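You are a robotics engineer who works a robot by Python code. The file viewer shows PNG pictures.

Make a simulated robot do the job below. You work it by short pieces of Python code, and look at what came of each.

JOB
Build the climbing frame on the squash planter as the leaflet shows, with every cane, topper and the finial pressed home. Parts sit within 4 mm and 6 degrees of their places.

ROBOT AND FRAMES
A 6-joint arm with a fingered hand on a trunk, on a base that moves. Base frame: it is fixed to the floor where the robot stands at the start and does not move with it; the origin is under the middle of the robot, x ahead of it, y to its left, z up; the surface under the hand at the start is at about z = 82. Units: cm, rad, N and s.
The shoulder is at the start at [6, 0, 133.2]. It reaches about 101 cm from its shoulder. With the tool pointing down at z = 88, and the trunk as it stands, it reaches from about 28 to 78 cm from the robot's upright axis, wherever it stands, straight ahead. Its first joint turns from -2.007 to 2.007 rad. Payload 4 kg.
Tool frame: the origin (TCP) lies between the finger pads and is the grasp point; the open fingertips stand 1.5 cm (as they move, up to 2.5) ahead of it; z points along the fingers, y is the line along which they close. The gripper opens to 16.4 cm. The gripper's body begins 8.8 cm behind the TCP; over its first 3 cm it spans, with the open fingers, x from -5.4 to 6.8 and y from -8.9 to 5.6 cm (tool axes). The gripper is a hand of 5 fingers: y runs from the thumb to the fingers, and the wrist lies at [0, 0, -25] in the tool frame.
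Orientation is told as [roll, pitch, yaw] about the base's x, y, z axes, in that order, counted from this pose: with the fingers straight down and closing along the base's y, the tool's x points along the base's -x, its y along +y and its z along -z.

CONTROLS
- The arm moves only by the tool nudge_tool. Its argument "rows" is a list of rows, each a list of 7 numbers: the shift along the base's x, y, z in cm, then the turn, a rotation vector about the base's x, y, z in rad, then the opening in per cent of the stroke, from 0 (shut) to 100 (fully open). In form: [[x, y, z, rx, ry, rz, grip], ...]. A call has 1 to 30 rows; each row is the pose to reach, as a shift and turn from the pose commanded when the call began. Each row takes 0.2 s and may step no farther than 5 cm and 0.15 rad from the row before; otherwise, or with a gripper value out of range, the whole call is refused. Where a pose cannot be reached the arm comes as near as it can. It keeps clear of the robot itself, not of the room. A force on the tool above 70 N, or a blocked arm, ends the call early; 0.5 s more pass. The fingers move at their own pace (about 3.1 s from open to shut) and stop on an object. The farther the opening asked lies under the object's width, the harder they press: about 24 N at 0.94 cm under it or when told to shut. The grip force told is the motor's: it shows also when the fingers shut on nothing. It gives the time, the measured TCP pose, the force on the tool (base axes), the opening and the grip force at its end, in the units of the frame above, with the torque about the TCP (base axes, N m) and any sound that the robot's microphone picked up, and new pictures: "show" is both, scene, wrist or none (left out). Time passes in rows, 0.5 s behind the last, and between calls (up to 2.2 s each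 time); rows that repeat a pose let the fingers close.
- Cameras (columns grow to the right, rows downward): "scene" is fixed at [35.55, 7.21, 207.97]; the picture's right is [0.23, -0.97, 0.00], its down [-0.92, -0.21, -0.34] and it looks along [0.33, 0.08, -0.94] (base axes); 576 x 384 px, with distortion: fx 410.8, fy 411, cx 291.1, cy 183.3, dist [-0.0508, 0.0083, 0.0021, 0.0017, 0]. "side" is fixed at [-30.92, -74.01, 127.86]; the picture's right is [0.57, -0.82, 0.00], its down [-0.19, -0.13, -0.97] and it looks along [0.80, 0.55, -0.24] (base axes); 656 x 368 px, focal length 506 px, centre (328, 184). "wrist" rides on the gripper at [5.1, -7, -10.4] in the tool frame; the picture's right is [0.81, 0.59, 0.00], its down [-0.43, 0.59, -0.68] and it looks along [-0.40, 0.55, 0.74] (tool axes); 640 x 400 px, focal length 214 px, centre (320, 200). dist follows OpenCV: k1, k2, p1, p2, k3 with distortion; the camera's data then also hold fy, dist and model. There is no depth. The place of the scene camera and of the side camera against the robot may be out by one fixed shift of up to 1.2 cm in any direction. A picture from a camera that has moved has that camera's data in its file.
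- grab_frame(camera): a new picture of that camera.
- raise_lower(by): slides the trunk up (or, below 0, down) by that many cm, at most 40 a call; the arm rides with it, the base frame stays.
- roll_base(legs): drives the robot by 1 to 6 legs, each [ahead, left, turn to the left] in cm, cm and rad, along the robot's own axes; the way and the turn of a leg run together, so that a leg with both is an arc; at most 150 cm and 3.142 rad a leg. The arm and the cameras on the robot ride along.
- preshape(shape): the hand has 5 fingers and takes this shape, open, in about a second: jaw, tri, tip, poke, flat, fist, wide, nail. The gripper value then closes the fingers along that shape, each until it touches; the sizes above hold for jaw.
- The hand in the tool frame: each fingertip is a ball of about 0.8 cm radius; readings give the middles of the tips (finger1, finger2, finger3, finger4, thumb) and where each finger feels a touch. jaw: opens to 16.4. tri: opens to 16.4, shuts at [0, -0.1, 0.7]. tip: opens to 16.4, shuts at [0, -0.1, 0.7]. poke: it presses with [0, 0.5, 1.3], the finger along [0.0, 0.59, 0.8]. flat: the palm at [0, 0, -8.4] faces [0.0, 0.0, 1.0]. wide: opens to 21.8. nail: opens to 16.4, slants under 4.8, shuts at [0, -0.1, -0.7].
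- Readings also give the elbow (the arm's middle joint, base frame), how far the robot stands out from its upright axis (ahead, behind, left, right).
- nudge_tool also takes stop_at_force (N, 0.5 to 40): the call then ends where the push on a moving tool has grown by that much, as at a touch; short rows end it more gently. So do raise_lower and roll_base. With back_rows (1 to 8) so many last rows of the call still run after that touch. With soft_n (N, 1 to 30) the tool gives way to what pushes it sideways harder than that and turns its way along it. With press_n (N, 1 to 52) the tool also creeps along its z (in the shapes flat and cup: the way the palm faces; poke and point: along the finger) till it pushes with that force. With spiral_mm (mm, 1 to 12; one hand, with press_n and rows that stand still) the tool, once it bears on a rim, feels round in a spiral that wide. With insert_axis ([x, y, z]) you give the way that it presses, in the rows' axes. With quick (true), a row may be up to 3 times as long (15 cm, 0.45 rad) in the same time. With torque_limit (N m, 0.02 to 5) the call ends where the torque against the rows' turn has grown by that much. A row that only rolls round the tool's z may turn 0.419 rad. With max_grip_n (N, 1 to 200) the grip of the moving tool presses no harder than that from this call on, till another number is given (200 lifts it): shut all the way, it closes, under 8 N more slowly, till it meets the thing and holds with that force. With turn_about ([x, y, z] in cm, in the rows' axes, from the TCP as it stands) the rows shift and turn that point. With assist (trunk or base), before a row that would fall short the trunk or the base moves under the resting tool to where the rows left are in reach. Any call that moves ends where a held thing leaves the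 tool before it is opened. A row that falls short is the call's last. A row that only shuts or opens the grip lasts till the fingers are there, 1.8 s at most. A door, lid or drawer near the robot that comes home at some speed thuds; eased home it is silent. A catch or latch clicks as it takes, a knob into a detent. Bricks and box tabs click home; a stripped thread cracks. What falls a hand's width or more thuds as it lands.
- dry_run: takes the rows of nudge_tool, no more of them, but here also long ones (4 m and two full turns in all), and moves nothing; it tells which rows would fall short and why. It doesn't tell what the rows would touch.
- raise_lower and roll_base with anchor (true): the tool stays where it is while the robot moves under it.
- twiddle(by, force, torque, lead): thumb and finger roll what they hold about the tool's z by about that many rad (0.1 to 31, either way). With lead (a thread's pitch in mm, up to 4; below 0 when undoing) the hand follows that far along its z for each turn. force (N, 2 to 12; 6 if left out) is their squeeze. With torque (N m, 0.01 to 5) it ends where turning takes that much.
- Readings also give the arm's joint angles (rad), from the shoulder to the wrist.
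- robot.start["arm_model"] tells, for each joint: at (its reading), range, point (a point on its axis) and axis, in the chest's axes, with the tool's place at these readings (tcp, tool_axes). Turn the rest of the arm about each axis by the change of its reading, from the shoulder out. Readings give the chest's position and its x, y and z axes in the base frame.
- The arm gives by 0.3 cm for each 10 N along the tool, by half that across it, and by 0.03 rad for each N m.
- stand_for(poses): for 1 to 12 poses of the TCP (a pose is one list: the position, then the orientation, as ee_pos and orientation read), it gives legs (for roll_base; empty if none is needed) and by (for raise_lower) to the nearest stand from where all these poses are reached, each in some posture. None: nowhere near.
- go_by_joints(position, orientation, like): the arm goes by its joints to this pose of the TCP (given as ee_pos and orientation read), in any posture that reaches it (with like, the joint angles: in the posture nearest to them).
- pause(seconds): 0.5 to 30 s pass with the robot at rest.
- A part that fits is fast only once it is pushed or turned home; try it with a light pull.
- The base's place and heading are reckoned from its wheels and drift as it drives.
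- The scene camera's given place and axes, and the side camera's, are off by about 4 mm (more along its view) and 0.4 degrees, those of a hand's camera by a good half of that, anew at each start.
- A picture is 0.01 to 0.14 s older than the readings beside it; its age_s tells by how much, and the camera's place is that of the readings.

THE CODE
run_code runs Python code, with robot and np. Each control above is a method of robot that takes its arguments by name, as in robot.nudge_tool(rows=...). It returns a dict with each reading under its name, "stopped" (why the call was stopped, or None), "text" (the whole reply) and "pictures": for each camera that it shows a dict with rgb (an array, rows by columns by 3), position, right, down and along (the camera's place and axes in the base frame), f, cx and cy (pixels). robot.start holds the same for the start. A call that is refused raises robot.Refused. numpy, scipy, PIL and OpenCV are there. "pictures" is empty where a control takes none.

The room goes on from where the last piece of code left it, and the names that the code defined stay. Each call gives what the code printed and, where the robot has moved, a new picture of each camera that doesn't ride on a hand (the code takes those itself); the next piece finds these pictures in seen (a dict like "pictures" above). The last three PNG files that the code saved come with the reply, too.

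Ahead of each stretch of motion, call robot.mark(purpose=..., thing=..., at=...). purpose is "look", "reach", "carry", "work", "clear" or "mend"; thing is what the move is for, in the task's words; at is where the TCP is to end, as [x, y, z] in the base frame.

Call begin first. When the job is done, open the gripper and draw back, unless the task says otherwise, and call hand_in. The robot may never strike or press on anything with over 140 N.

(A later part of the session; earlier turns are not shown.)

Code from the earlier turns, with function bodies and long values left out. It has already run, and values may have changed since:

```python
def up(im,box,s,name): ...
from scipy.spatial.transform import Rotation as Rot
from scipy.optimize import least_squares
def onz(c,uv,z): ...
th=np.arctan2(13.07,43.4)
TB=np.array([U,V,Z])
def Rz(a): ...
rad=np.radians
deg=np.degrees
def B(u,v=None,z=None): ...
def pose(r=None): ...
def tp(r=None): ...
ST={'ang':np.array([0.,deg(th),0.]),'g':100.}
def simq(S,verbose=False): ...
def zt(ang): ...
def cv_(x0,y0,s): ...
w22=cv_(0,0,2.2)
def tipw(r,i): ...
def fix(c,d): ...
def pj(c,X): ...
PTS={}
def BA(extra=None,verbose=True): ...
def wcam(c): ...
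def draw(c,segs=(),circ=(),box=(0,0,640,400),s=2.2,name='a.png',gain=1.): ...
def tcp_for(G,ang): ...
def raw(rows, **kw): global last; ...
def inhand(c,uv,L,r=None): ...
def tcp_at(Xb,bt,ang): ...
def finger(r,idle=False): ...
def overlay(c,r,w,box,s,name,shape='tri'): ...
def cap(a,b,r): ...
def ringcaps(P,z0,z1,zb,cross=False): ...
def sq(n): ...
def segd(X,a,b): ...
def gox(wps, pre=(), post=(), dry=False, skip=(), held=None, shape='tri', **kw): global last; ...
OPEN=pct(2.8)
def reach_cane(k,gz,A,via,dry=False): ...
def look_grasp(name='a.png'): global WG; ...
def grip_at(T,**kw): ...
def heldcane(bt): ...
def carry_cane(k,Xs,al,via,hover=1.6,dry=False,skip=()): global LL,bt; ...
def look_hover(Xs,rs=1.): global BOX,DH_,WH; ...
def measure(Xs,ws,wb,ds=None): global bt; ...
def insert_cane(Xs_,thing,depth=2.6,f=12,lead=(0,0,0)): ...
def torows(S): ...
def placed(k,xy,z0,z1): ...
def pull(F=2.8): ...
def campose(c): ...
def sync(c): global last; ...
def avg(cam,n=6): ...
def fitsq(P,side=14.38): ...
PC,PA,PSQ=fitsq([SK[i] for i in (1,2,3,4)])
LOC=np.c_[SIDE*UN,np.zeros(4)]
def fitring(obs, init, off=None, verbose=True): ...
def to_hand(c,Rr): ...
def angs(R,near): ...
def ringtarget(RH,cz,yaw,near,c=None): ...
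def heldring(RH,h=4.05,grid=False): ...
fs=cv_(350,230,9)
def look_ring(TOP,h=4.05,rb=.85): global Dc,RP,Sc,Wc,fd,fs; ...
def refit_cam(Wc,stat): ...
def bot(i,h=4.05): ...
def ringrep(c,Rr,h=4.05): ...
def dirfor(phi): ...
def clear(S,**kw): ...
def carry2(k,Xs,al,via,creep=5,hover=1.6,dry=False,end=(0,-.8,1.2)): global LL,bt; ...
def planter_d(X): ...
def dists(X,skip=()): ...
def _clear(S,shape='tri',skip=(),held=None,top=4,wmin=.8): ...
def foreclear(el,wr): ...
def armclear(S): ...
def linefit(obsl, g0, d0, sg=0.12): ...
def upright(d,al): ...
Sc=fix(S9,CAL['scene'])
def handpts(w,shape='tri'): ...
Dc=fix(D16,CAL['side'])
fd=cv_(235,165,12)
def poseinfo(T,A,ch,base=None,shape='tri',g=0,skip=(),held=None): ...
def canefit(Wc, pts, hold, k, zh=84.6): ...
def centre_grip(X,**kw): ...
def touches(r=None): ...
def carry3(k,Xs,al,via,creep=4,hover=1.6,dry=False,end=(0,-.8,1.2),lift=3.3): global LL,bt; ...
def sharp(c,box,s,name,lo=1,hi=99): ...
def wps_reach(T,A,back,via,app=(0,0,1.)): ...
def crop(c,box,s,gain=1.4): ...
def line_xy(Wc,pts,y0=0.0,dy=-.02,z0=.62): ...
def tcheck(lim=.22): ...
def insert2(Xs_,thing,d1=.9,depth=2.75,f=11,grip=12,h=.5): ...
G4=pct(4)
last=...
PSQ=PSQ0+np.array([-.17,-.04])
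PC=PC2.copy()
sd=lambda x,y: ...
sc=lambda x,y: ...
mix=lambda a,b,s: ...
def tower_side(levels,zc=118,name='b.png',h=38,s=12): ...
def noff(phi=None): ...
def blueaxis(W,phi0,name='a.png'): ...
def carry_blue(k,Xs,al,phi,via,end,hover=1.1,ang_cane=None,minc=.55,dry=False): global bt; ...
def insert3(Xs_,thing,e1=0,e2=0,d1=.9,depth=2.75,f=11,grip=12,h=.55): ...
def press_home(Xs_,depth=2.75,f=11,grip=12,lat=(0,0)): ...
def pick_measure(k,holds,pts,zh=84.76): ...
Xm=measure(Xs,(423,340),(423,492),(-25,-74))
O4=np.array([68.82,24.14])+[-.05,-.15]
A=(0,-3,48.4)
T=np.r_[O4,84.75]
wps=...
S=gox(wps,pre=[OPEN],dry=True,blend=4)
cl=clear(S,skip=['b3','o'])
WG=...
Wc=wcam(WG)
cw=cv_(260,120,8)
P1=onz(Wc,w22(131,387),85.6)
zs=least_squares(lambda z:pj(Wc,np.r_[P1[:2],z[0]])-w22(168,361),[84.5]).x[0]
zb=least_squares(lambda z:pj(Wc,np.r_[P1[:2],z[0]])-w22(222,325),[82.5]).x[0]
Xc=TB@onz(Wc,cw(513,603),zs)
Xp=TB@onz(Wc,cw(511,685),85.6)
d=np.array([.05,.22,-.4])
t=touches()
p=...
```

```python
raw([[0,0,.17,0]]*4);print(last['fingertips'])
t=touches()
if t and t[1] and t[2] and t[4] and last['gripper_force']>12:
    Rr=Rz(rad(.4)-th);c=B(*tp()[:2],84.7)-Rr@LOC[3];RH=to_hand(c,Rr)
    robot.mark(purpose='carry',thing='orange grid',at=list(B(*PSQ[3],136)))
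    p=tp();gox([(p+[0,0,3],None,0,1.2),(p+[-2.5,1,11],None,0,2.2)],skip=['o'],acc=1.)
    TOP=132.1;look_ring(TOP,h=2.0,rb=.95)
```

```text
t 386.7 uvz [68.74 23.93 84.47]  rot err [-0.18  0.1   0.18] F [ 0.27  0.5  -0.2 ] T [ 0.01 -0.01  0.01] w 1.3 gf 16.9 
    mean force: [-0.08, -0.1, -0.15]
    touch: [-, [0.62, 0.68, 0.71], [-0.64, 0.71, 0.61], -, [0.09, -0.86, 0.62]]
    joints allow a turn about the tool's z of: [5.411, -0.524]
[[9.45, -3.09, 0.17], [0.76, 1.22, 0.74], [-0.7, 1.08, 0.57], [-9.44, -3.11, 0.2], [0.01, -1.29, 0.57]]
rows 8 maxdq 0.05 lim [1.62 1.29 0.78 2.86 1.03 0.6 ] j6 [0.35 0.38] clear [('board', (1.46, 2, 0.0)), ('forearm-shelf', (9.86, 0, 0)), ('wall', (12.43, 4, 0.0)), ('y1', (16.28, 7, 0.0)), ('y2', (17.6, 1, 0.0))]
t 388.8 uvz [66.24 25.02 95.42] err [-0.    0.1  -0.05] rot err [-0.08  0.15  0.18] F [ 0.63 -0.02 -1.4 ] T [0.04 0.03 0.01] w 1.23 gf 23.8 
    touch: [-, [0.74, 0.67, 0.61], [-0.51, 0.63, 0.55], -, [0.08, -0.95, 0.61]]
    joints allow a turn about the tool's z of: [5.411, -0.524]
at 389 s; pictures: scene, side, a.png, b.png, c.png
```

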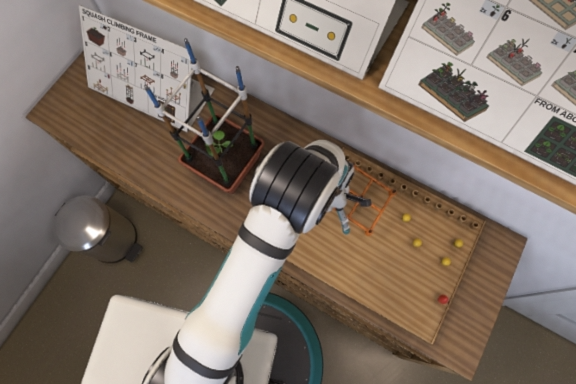

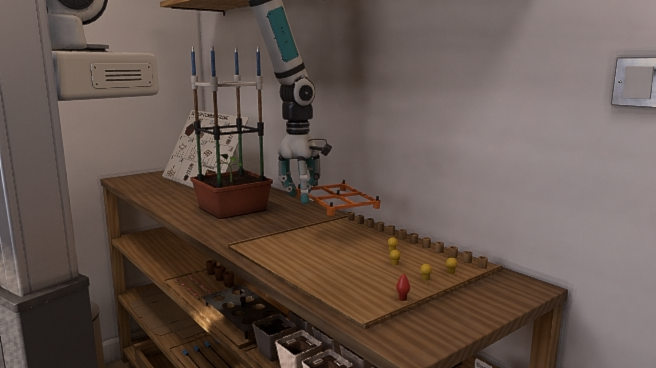

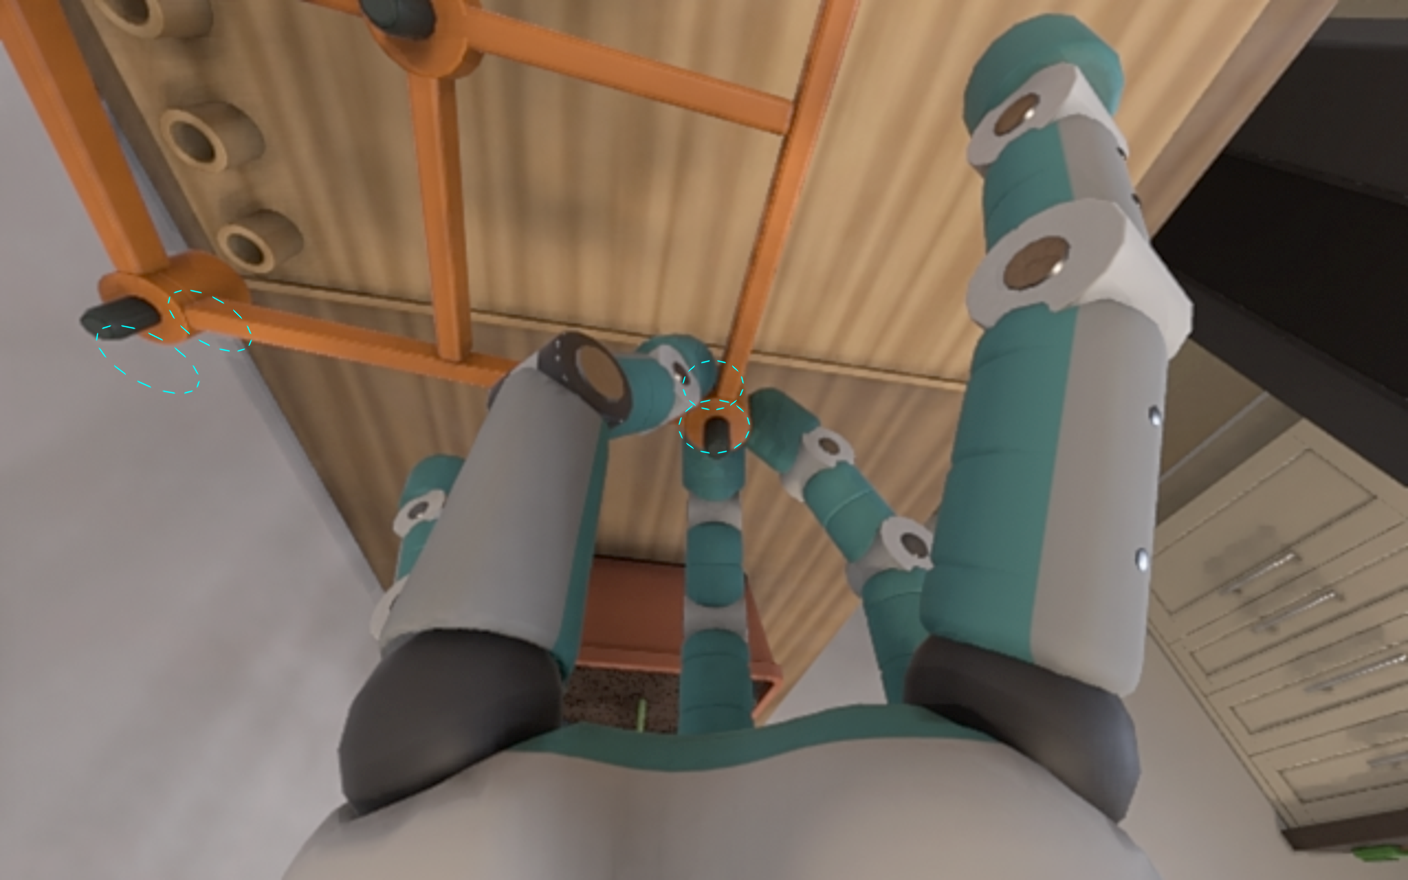

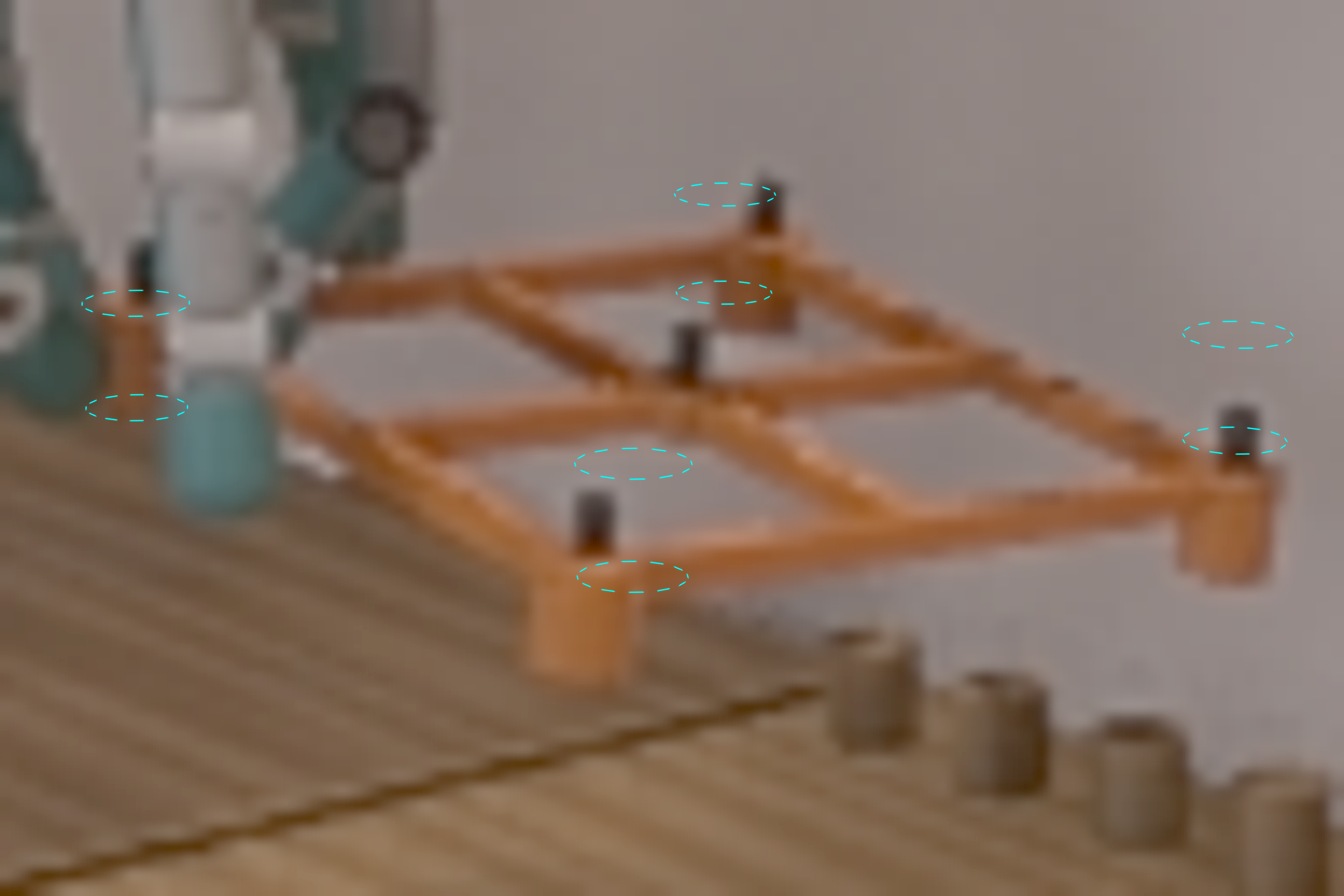

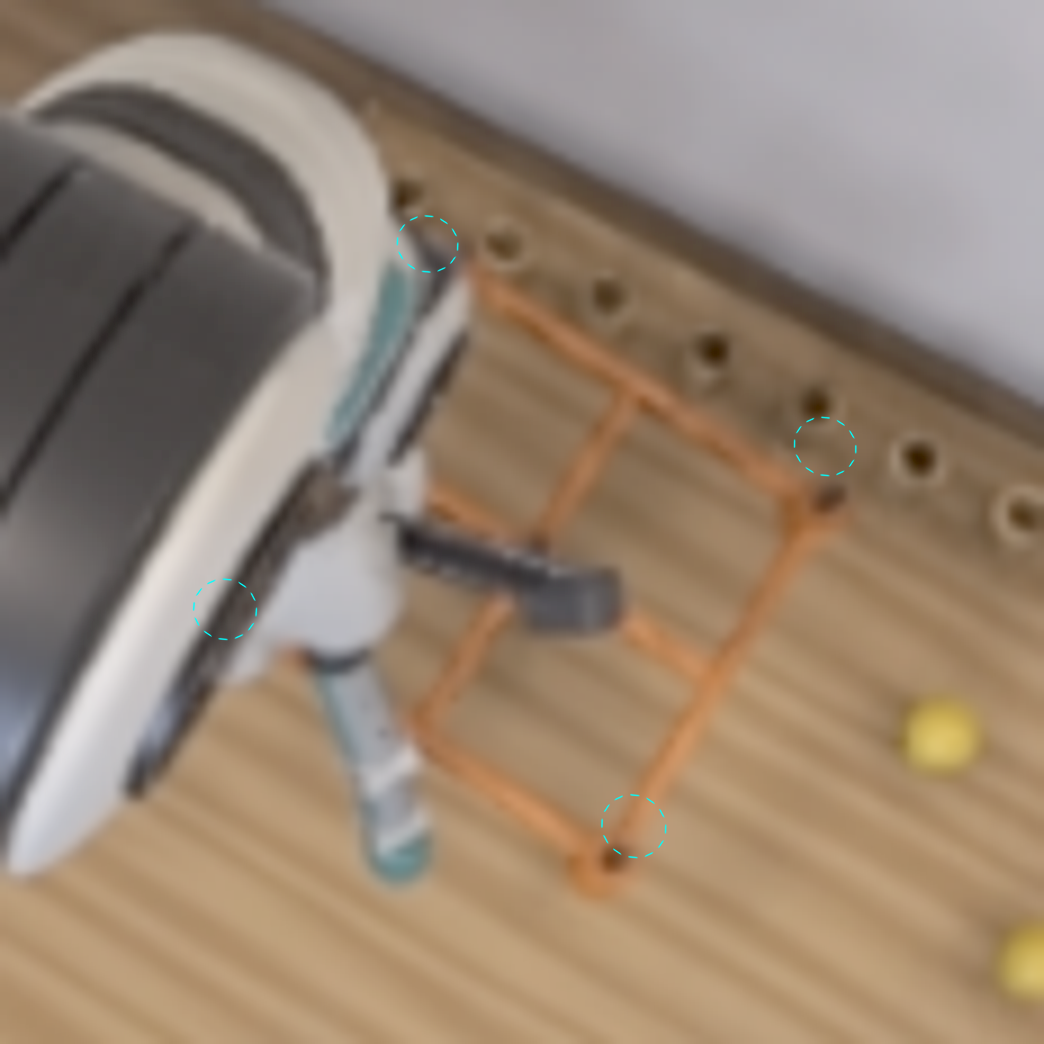

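```python
pg=lambda i:(LOC[i] if i<4 else np.zeros(3))+[0,0,1.1]
obs=[(Wc,pg(0),w22(96,322),.7),(Wc,0,w22(143,308),.8),(Wc,pg(3),w22(717,446),.6),(Wc,3,w22(715,427),.6),(Wc,pg(4),w22(383,12),1.2),
(Dc,pg(0),fd(768,180),.5),(Dc,pg(1),fd(1241,408),.5),(Dc,pg(2),fd(596,493),.5),(Dc,pg(4),fd(690,323),.5),(Dc,pg(3),fd(144,246),.6),(Dc,bot(1,2),fd(1226,572),.7),(Dc,bot(2,2),fd(583,676),.7),
(Sc,pg(1),fs(829,495),.7),(Sc,pg(2),fs(616,859),.7)]
c,Rr=fitring(obs,RP);RH=to_hand(c,Rr);print(TB@c,deg(Rot.from_matrix(TB@Rr).as_rotvec()),RH[0]+RH[1]@LOC[3])
def heldgrid(RH):
    P=[]
    for i in range(4):
        for z in (0,-1.1): P.append([*(RH[0]+RH[1]@(LOC[i]+[0,0,z])),.9,9])
        for s in np.linspace(0,1,12):
            P.append([*(RH[0]+RH[1]@(LOC[i]*(1-s)+LOC[(i+1)%4]*s+[0,0,-.4])),.45,9])
            P.append([*(RH[0]+RH[1]@((LOC[i]+LOC[(i+1)%4])/2*s+[0,0,-.4])),.45,9])
    return np.array(P)
T,A=ringtarget(RH,132.1+2.2+2.0,PA,(0,-45,90),c=PC);print(T,np.array(A))
a0=ST['ang'].copy();ST['ang']=np.array([0,A[1],a0[1]+a0[2]-A[1]]);print(ST['ang'])
p=tp()
wps=[(p+[-3,1.5,12],None,0),((56.5,33,128),(A[0]*.7,A[1],(ST['ang'][2]+A[2])/2),0),((57,43,137.3),A,0),(T+[-1,-12,1.8],A,0),(T+[0,-2,1.3],A,0),(T,A,0,1.2)]
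S=gox(wps,dry=True,held=heldgrid(RH),skip=['o'],blend=5,vmax=3.5,acc=1.2);print(clear(S,held=heldgrid(RH),skip=['o'],top=7));print(S.round(1));print(simq(S)[1].round(2)[::2])
```

```text
res [ 0.3  2.2  0.5 -0.4 -1.5  1.7 -0.2 -1.8 -0.3 -2.5 -0.2  0.4 -0.8  0.  -1.6  0.7 -1.   0.8 -0.2  0.5 -1.1 -0.3 -1.5 -0.7  1.1  1.2  0.3  0.3]
[72.86 17.33 94.56] [ 5.85  2.13 -4.14] [ 0.06 -0.05 -0.17]
[ 59.32  69.41 136.12] [  6.31 -72.07 119.15]
[  0.   -72.07 117.47]
rows 25 maxdq 0.1 lim [1.42 0.36 0.4  2.75 0.05 0.62] j6 [0.38 1.37] clear [('b1', (2.1, 9, 24.0)), ('b3', (2.1, 9, 24.0)), ('b4', (2.1, 9, 24.0)), ('b2', (2.11, 9, 24.0)), ('forearm-shelf', (5.92, 0, 0))]
[('b1', (2.1, 9, 24.0)), ('b3', (2.1, 9, 24.0)), ('b4', (2.1, 9, 24.0)), ('b2', (2.11, 9, 24.0)), ('shelf', (4.1, 6, 22.0)), ('forearm-shelf', (5.92, 0, 0)), ('y1', (9.85, 9, 0.0)), ('w', (10.15, 9, 24.0))]
[[ 65.9  25.2  96.7   0.  -72.1 117.5   0. ]
 [ 65.3  25.5  99.    0.  -72.1 117.5   0. ]
 [ 64.5  25.9 102.2   0.  -72.1 117.5   0. ]
 [ 63.7  26.4 105.4   0.1 -72.1 117.5   0. ]
 [ 62.8  27.  108.6   0.4 -72.1 117.5   0. ]
 [ 61.8  27.9 111.7   0.9 -72.1 117.6   0. ]
 [ 60.8  28.9 114.8   1.6 -72.1 117.8   0. ]
 [ 59.8  29.8 117.9   2.2 -72.1 117.9   0. ]
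 [ 58.8  30.8 120.9   2.9 -72.1 118.    0. ]
 [ 57.8  31.8 124.    3.6 -72.1 118.1   0. ]
 [ 57.1  33.1 127.    4.2 -72.1 118.3   0. ]
 [ 56.7  35.  129.7   4.8 -72.1 118.5   0. ]
 [ 56.7  37.4 132.1   5.3 -72.1 118.7   0. ]
 [ 56.8  39.9 134.4   5.7 -72.1 118.9   0. ]
 [ 57.   42.7 136.2   6.1 -72.1 119.    0. ]
 [ 57.3  45.9 137.3   6.3 -72.1 119.1   0. ]
 [ 57.6  49.2 137.6   6.3 -72.1 119.1   0. ]
 [ 57.9  52.5 137.7   6.3 -72.1 119.1   0. ]
 [ 58.2  55.9 137.8   6.3 -72.1 119.1   0. ]
 [ 58.5  59.2 137.8   6.3 -72.1 119.1   0. ]
 [ 58.8  62.6 137.7   6.3 -72.1 119.1   0. ]
 [ 59.1  65.4 137.5   6.3 -72.1 119.1   0. ]
 [ 59.3  67.4 137.3   6.3 -72.1 119.1   0. ]
 [ 59.3  68.6 136.6   6.3 -72.1 119.1   0. ]
 [ 59.3  69.4 136.1   6.3 -72.1 119.1   0. ]]
[[ 0.31  0.97  0.    1.79 -0.    0.38 -2.39]
 [ 0.31  0.88  0.    1.86  0.    0.41 -2.38]
 [ 0.29  0.7   0.    1.97 -0.    0.47 -2.36]
 [ 0.25  0.51  0.    2.07 -0.03  0.56 -2.3 ]
 [ 0.19  0.34  0.    2.13 -0.06  0.67 -2.22]
 [ 0.12  0.17  0.    2.16 -0.09  0.8  -2.15]
 [ 0.03  0.07  0.    2.13 -0.1   0.95 -2.06]
 [-0.09  0.05  0.    2.02 -0.11  1.08 -1.95]
 [-0.21  0.1   0.    1.88 -0.12  1.18 -1.84]
 [-0.32  0.21  0.    1.74 -0.11  1.23 -1.74]
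 [-0.42  0.33  0.    1.57 -0.11  1.28 -1.65]
 [-0.49  0.47  0.    1.38 -0.1   1.34 -1.59]
 [-0.52  0.55  0.    1.28 -0.1   1.37 -1.55]]
at 389 s; pictures: none, as the robot has not moved
```

```python
robot.mark(purpose='carry',thing='orange grid',at=list(B(T)))
gox(wps,held=heldgrid(RH),skip=['o'],blend=5,vmax=3.5,acc=1.2);print(last['joint angles'],last['chest position'])
look_ring(TOP,h=2.0,rb=.9)
```

```text
rows 25 maxdq 0.1 lim [1.42 0.36 0.4  2.75 0.05 0.62] j6 [0.38 1.37] clear [('b1', (2.1, 9, 24.0)), ('b3', (2.1, 9, 24.0)), ('b4', (2.1, 9, 24.0)), ('b2', (2.11, 9, 24.0)), ('forearm-shelf', (5.92, 0, 0))]
t 395.0 uvz [ 59.38  69.45 136.28] err [0.07 0.05 0.16] rot err [ 0.09 -0.12 -0.37] F [ 0.21  0.69 -0.3 ] T [0.05 0.06 0.  ] w 1.19 gf 23.8 
    touch: [-, [0.87, 0.8, 0.69], [-0.3, 0.51, 0.69], -, [0.19, -0.71, 0.5]]
    joints allow a turn about the tool's z of: [4.538, -1.396]
[-0.531, 0.559, 0.0, 1.271, -0.096, 1.363, -1.541] [17.31, 20.67, 139.95]
at 395 s; pictures: scene, side, a.png, b.png, c.png
```

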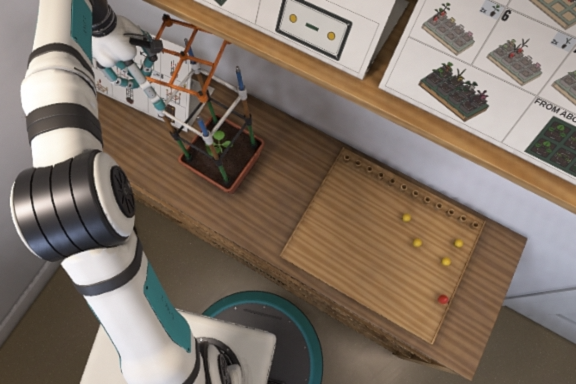

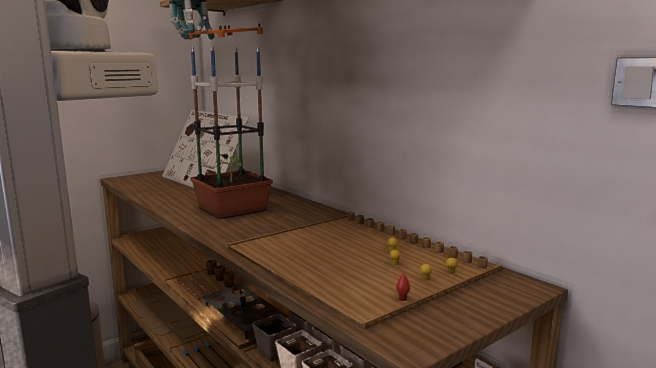

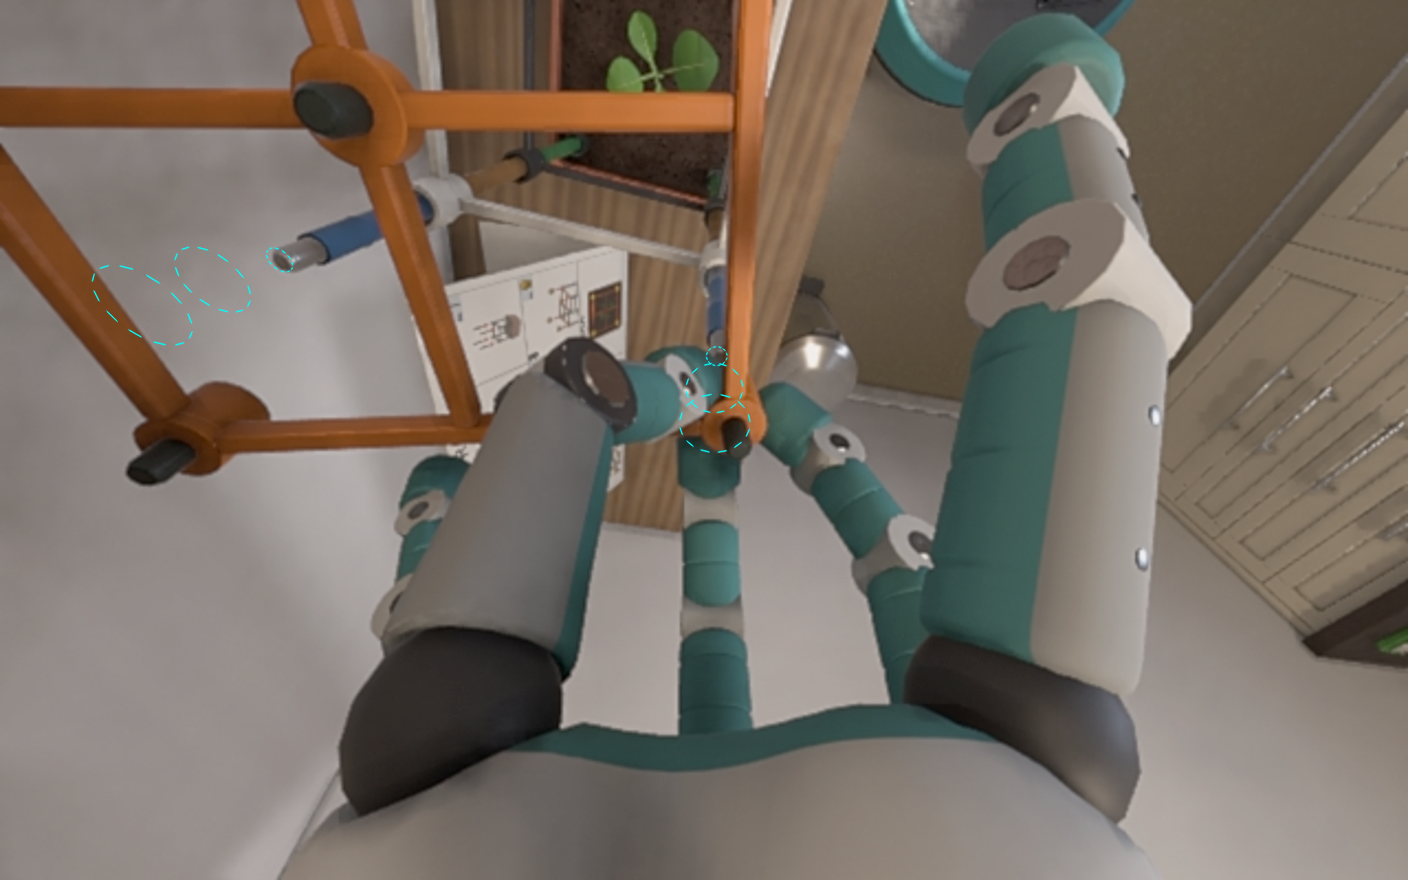

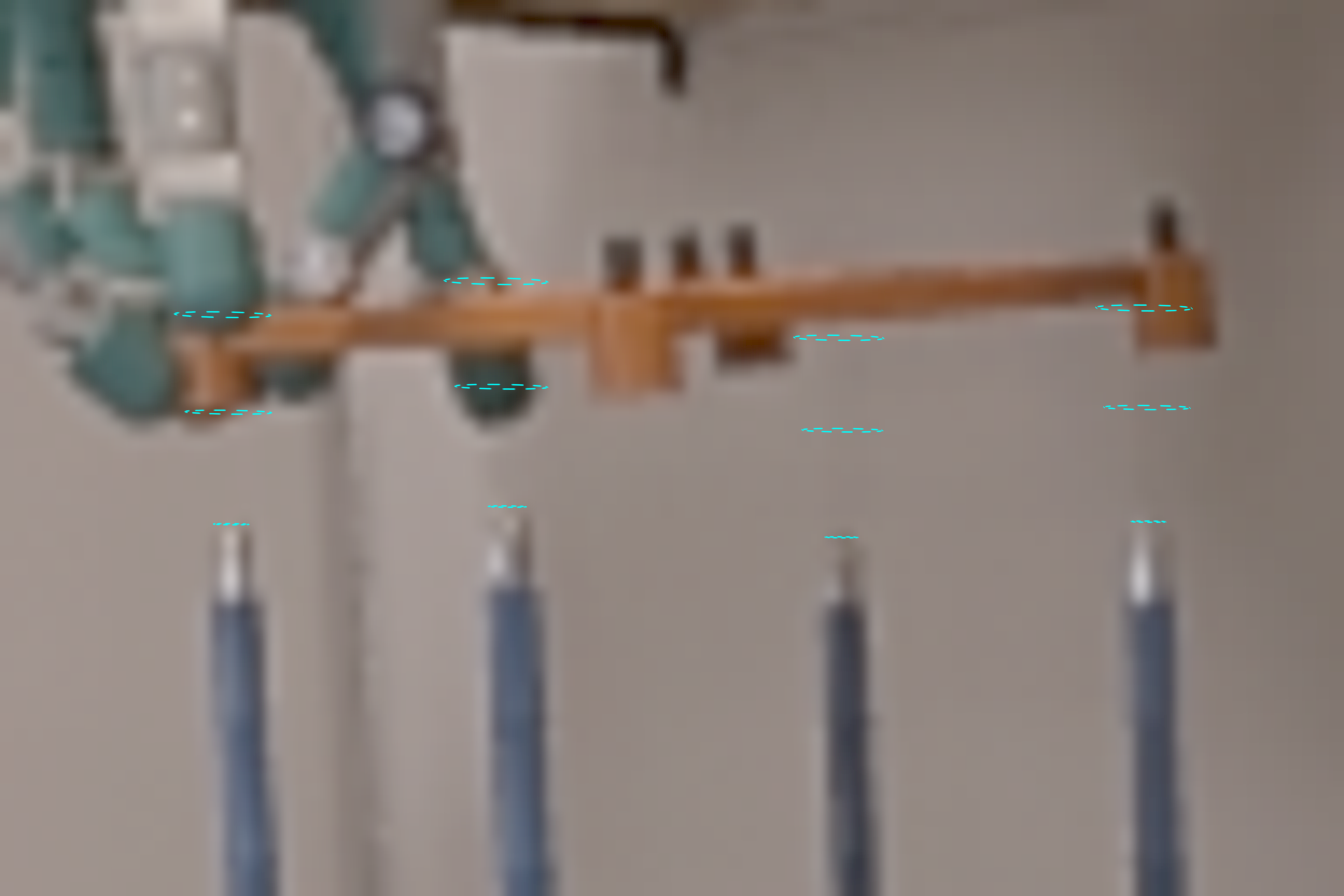

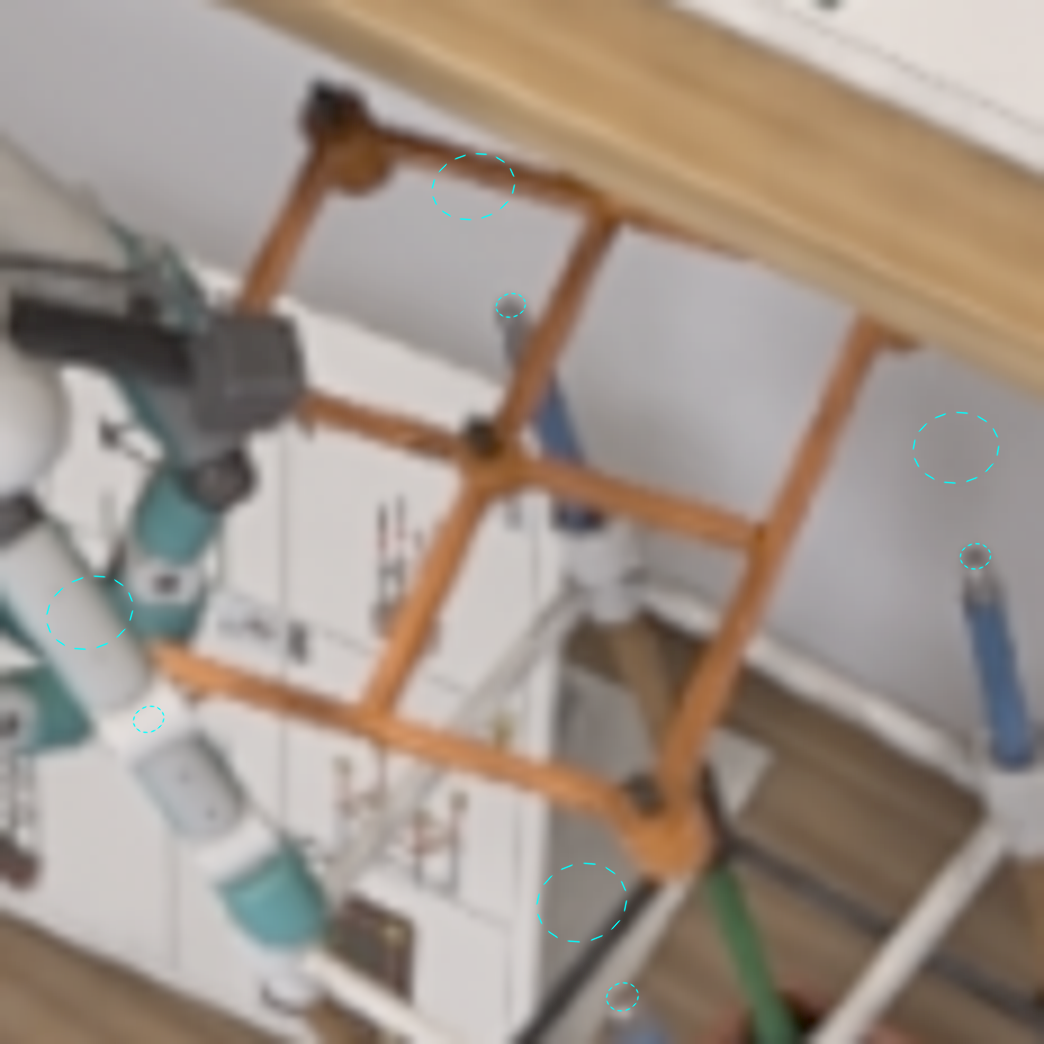

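```python
obs=[(Wc,pg(0),w22(144,471),.7),(Wc,0,w22(181,446),.8),(Wc,pg(3),w22(738,445),.6),(Wc,3,w22(734,422),.6),(Wc,pg(4),w22(315,110),1.),
(Dc,pg(0),sd(741,227),.5),(Dc,pg(1),sd(1163,201),.5),(Dc,pg(2),sd(623,239),.5),(Dc,pg(4),sd(686,231),.5),(Dc,bot(1,2),sd(1177,349),.5),(Dc,bot(2,2),sd(637,395),.5),(Dc,bot(0,2),sd(752,362),.6),(Dc,bot(3,2),sd(215,422),.7),
(Sc,pg(0),sc(322,97),.7),(Sc,pg(4),sc(478,433),.6),(Sc,pg(2),sc(640,793),.6)]
c,Rr=fitring(obs,RP);RH=to_hand(c,Rr);ringrep(c,Rr,2.);print(RH[0]+RH[1]@LOC[3])
T1,A1=ringtarget(RH,132.1+1.1+2.,PA,ST['ang'],c=PC);print(T1,np.array(A1),ST['ang'],tp())
S=gox([(T1,A1,0,1.5)],dry=True,held=heldgrid(RH),skip=['o'],wmax=.09)
```

```text
res [ 0.1  1.2 -0.  -0.5  0.4  0.2 -0.9 -0.2  0.8 -1.  -0.5  0.5 -0.3 -0.  -0.6 -0.6 -0.6  0.2 -0.1  0.4  0.3  0.2  0.3  1.3  0.7 -0.6  0.4 -0.7 -0.2 -0.8  0.2
 -0.7]
centre [ 67.22  63.3  137.17] rot [ 0.62 -5.79 10.06]
  corner 1 [-0.47  2.97  3.82]
  corner 2 [2.7  3.18 3.79]
  corner 3 [2.98 0.03 2.34]
  corner 4 [-0.19 -0.18  2.36]
[ 0.54  0.14 -0.2 ]
[ 59.82  69.51 134.93] [   7.95 -130.4   164.8 ] [  6.31 -72.07 119.15] [ 59.41  69.41 136.24]
rows 9 maxdq 0.02 lim [ 1.42  0.87  1.13  2.77 -0.05  1.46] j6 [1.36 1.47] clear [('b1', (1.0, 9, 8.0)), ('b3', (1.0, 9, 8.0)), ('b4', (1.0, 9, 8.0)), ('b2', (1.01, 9, 8.0)), ('forearm-shelf', (2.34, 0, 0))]
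at 395 s; pictures: none, as the robot has not moved
```

```python
def gridtarget(RH,h4,tilt_v,near,tilt_u=0,lead=(0,0)):
    Rr=TB.T@Rot.from_rotvec(rad(np.array([tilt_u,tilt_v,0.]))).as_matrix()@Rz(rad(PA));R=Rr@RH[1].T
    X4=B(*(PSQ[3]+lead),132.1+h4);c=X4-Rr@bot(3,2.)
    return TB@(c-R@RH[0]),angs(R,near)
T1,A1=gridtarget(RH,1.5,-4.5,ST['ang']);print(T1,np.array(A1))
robot.mark(purpose='carry',thing='orange grid',at=list(B(T1)))
S=gox([(T1,A1,0,2.5)],dry=True,held=heldgrid(RH),skip=['o'],wmax=.13,vmax=3)
gox([(T1,A1,0,2.5)],held=heldgrid(RH),skip=['o'],wmax=.13,vmax=3,max_grip_n=12)
look_ring(TOP,h=2.0,rb=.9)
```

```text
[ 59.68  69.51 135.37] [  6.09 -96.34 130.5 ]
rows 3 maxdq 0.09 lim [1.42 0.87 1.2  2.77 0.02 1.46] j6 [1.36 1.39] clear [('b3', (1.35, 9, 2.0)), ('b2', (1.4, 9, 2.0)), ('b4', (2.48, 9, 2.0)), ('b1', (2.53, 9, 2.0)), ('forearm-shelf', (4.42, 0, 0))]
rows 3 maxdq 0.09 lim [1.42 0.87 1.2  2.77 0.02 1.46] j6 [1.36 1.39] clear [('b3', (1.35, 9, 2.0)), ('b2', (1.4, 9, 2.0)), ('b4', (2.48, 9, 2.0)), ('b1', (2.53, 9, 2.0)), ('forearm-shelf', (4.42, 0, 0))]
t 396.1 uvz [ 59.54  69.59 135.32] err [-0.14  0.07 -0.05] rot err [-0.44 -0.13  0.27] F [ 0.44 -0.08 -1.6 ] T [0.03 0.07 0.  ] w 1.22 gf 11.8 
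    touch: [-, [0.86, 0.92, 0.68], [-0.3, 0.7, 0.69], -, [0.19, -0.72, 0.5]]
    joints allow a turn about the tool's z of: [4.363, -1.571]
at 396 s; pictures: scene, side, a.png, b.png, c.png
```

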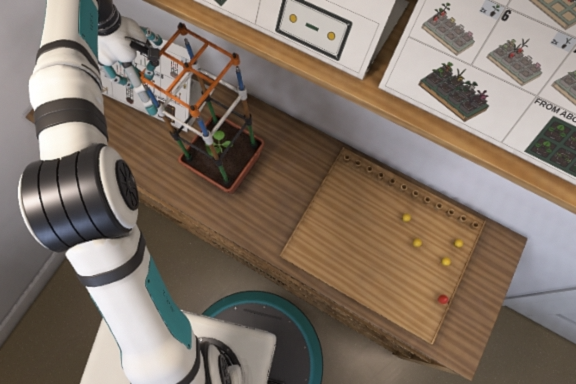

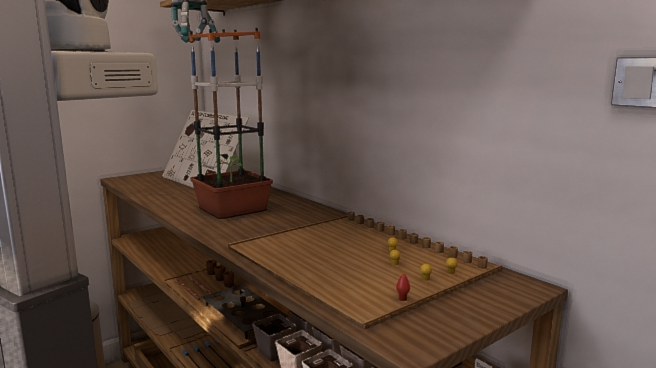

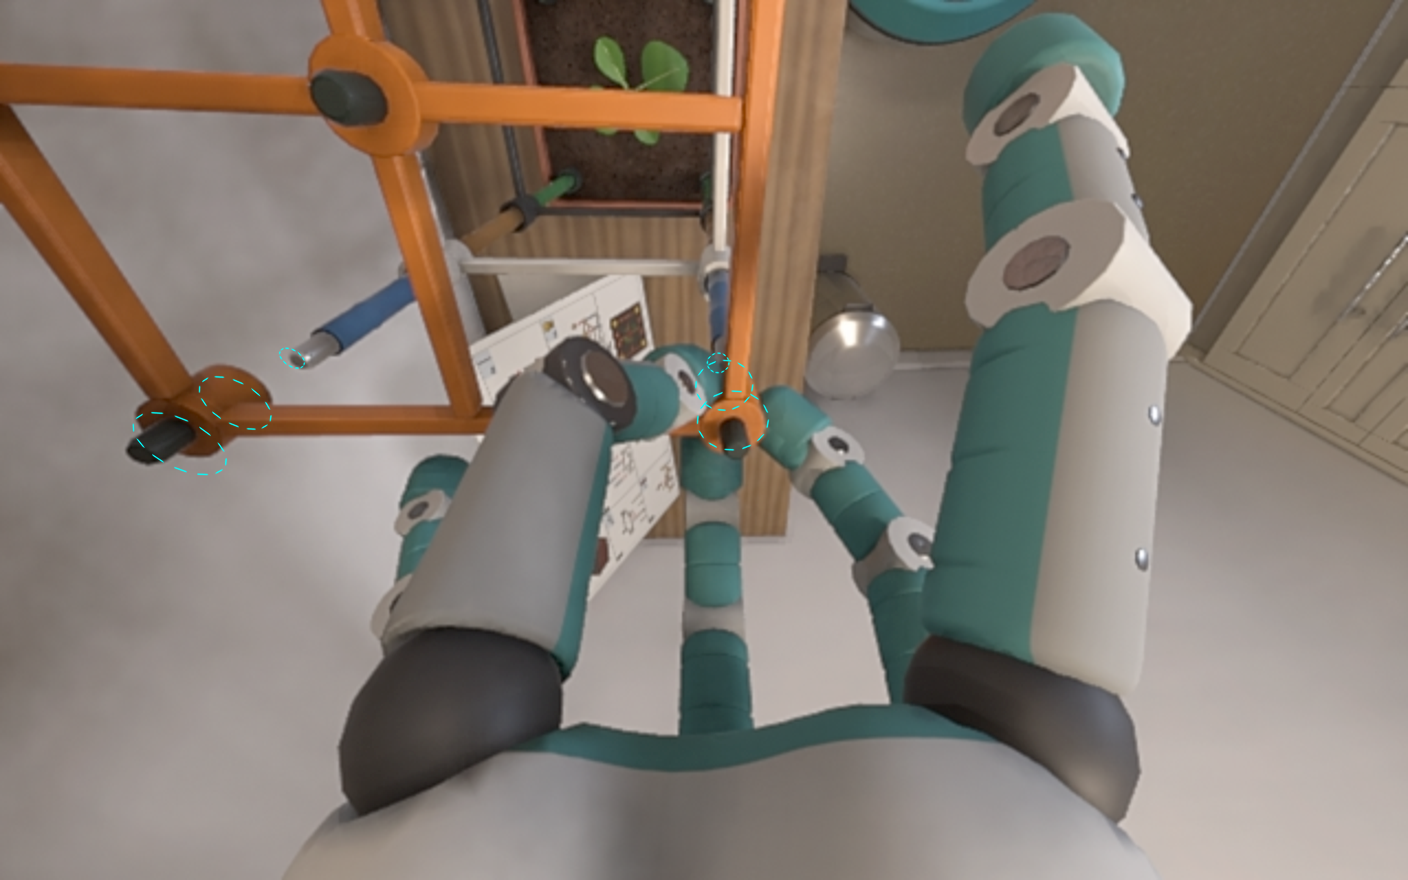

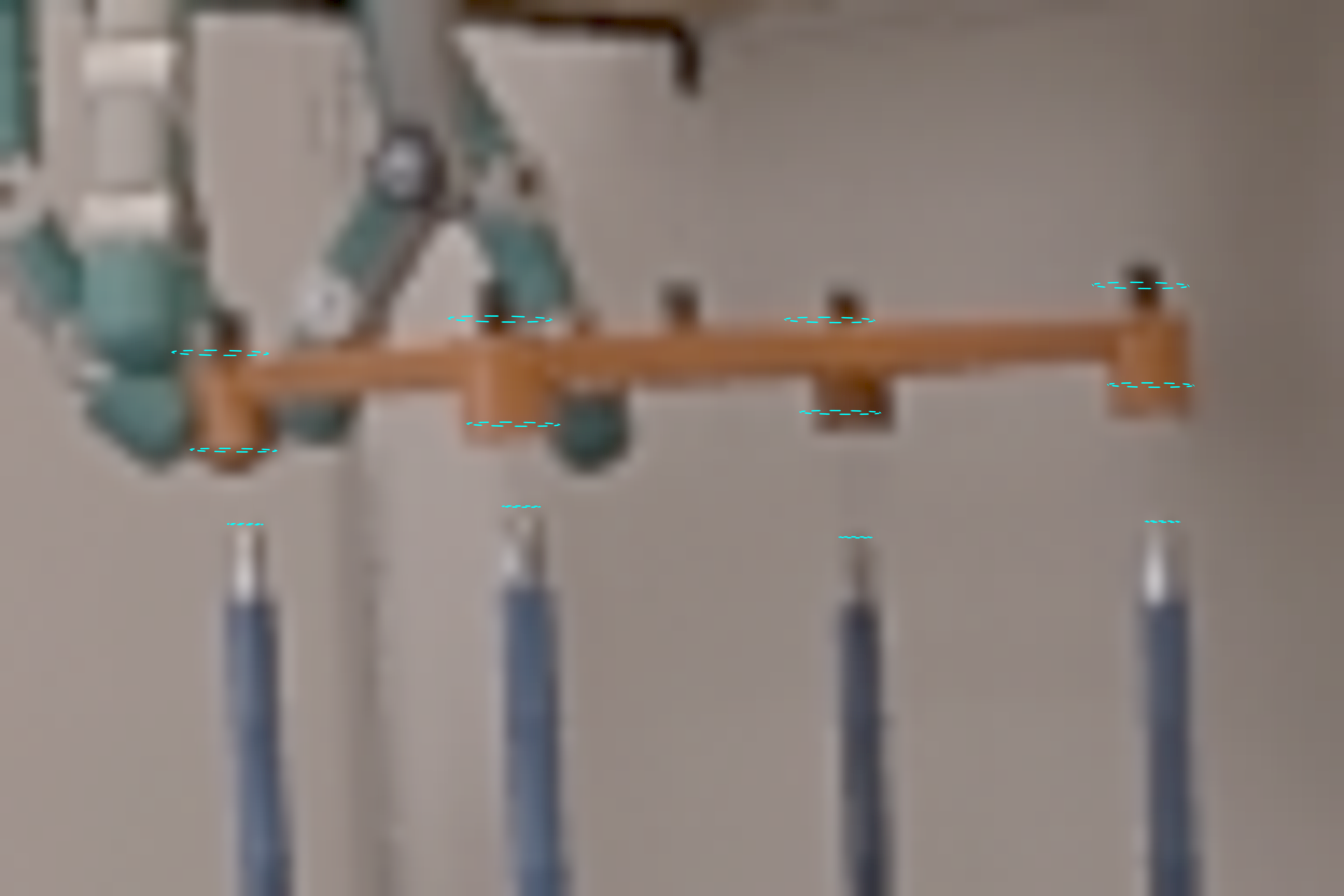

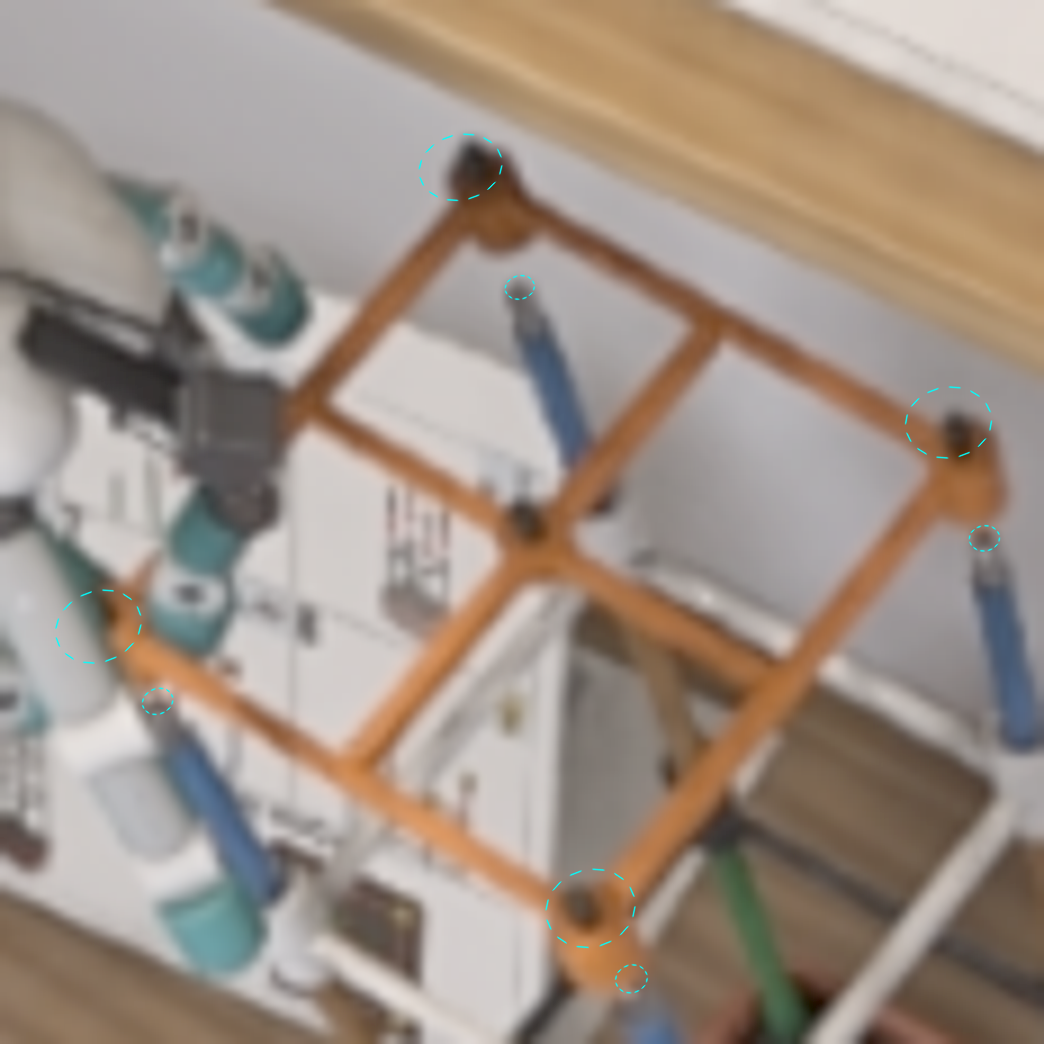

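```python
sd=lambda x,y:fd(x-1,y-11);sc=lambda x,y:fs(x-1,y-5)
obs=[(Wc,pg(0),w22(144,450),.7),(Wc,0,w22(183,427),.8),(Wc,pg(3),w22(736,446),.6),(Wc,3,w22(733,424),.6),(Wc,pg(4),w22(333,95),1.),
(Dc,pg(0),sd(844,290),.4),(Dc,pg(1),sd(1143,267),.4),(Dc,pg(2),sd(497,284),.5),(Dc,pg(4),sd(681,286),.4),(Dc,pg(3),sd(228,315),.4),(Dc,bot(1,2),sd(1153,415),.4),(Dc,bot(2,2),sd(510,440),.4),(Dc,bot(0,2),sd(855,429),.4),(Dc,bot(3,2),sd(234,468),.6),
(Sc,pg(0),sc(473,156),.6),(Sc,pg(1),sc(958,429),.5),(Sc,pg(4),sc(523,516),.5),(Sc,pg(2),sc(582,906),.5)]
c,Rr=fitring(obs,RP);RH=to_hand(c,Rr);ringrep(c,Rr,2.);print(RH[0]+RH[1]@LOC[3])
for tv in(-2,-1,0):
    T1,A1=gridtarget(RH,.45,tv,ST['ang']);print(tv,T1,np.array(A1),poseinfo(T1,A1,140,skip=['o']))
```

```text
res [ 0.1  1.3 -0.4 -0.3 -0.2 -0.7 -1.3 -1.5 -2.6 -0.7 -1.3  1.1 -1.3  0.6 -1.9 -0.1 -1.7  0.7 -1.9 -1.1 -1.1  1.9 -1.9  1.2 -1.2  1.9 -0.  -0.9 -1.4  0.1 -1.5
  0.2 -1.2 -0.  -1.7 -0.3]
centre [ 65.77  61.77 135.95] rot [ 0.69 -3.24 -3.51]
  corner 1 [-0.19 -0.18  2.35]
  corner 2 [-0.42 -0.16  2.15]
  corner 3 [-0.38  0.07  1.35]
  corner 4 [-0.16  0.06  1.54]
[ 0.51  0.11 -0.22]
-2 [ 59.71  69.53 134.29] [   7.26 -102.26  137.72] (array([-0.51,  0.63,  0.  ,  1.22, -0.07,  1.4 , -1.37]), np.float64(0.0), np.float64(0.01), np.float64(4.01), [('b2', (0.76, 2, 0.0)), ('shelf', (3.24, 6, 0.0)), ('b1', (4.65, 4, 0.0))])
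-1 [ 59.74  69.53 134.28] [   7.54 -109.67  145.19] (array([-0.51,  0.64,  0.  ,  1.2 , -0.05,  1.42, -1.38]), np.float64(0.0), np.float64(-0.01), np.float64(3.55), [('b2', (0.77, 2, 0.0)), ('shelf', (2.78, 6, 0.0)), ('b1', (4.54, 4, 0.0))])
0 [ 59.77  69.53 134.27] [   7.93 -116.45  152.03] (array([-0.5 ,  0.65,  0.  ,  1.19, -0.04,  1.44, -1.39]), np.float64(0.0), np.float64(-0.03), np.float64(3.09), [('b2', (0.77, 2, 0.0)), ('shelf', (2.32, 6, 0.0)), ('b1', (4.44, 4, 0.0))])
at 396 s; pictures: none, as the robot has not moved
```

```python
T1,A1=gridtarget(RH,.55,-2.9,ST['ang'],lead=(-.05,0));T2,A2=gridtarget(RH,-.6,-2.0,A1,lead=(-.05,0));T3,A3=gridtarget(RH,-1.75,-.4,A2,lead=(-.05,0))
wps=[(T1,A1,0,.5),(T2,A2,0,.45),(T3,A3,0,.45)]
S=gox(wps,dry=True,blend=.3,skip=['o'])
robot.mark(purpose='carry',thing='orange grid',at=list(B(T3+[0,0,.3])))
gox(wps,blend=.3,skip=['o'],stop_at_force=4.5)
look_ring(TOP,h=2.0,rb=.9);ringrep(*RP,2.)
```

```text
rows 8 maxdq 0.01 lim [1.43 0.91 1.19 2.79 0.02 1.62] j6 [1.38 1.4 ] clear [('b2', (-0.48, 2, 7.0)), ('shelf', (2.55, 6, 7.0)), ('forearm-shelf', (3.32, 0, 0)), ('b1', (3.93, 4, 7.0)), ('w', (6.39, 3, 7.0))]
rows 8 maxdq 0.01 lim [1.43 0.91 1.19 2.79 0.02 1.62] j6 [1.38 1.4 ] clear [('b2', (-0.48, 2, 7.0)), ('shelf', (2.55, 6, 7.0)), ('forearm-shelf', (3.32, 0, 0)), ('b1', (3.93, 4, 7.0)), ('w', (6.39, 3, 7.0))]
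t 398.5 uvz [ 59.69  69.46 132.2 ] err [-0.03 -0.07  0.12] rot err [ 0.19 -0.15  0.05] F [-0.7  -0.11  0.7 ] T [0.02 0.05 0.03] w 1.17 gf 12.3 STOP:stopped in row 8: the force on the tool changed by as much as was asked; the commanded pose now lies on the row's line, as far along as the tool got
    touch: [-, [0.76, 0.92, 0.71], [-0.28, 0.81, 0.67], -, [0.18, -0.78, 0.57]]
    joints allow a turn about the tool's z of: [4.363, -1.571]
    stopped in row 8: the force on the tool changed by as much as was asked; the commanded pose now lies on the row's line, as far along as the tool got
centre [ 66.06  61.77 132.54] rot [ 0.19 -0.46 -2.52]
  corner 1 [-0.1  -0.06 -1.48]
  corner 2 [-0.08 -0.06 -1.53]
  corner 3 [-0.08 -0.08 -1.64]
  corner 4 [-0.1  -0.08 -1.59]
at 399 s; pictures: scene, side, a.png, b.png, c.png
```

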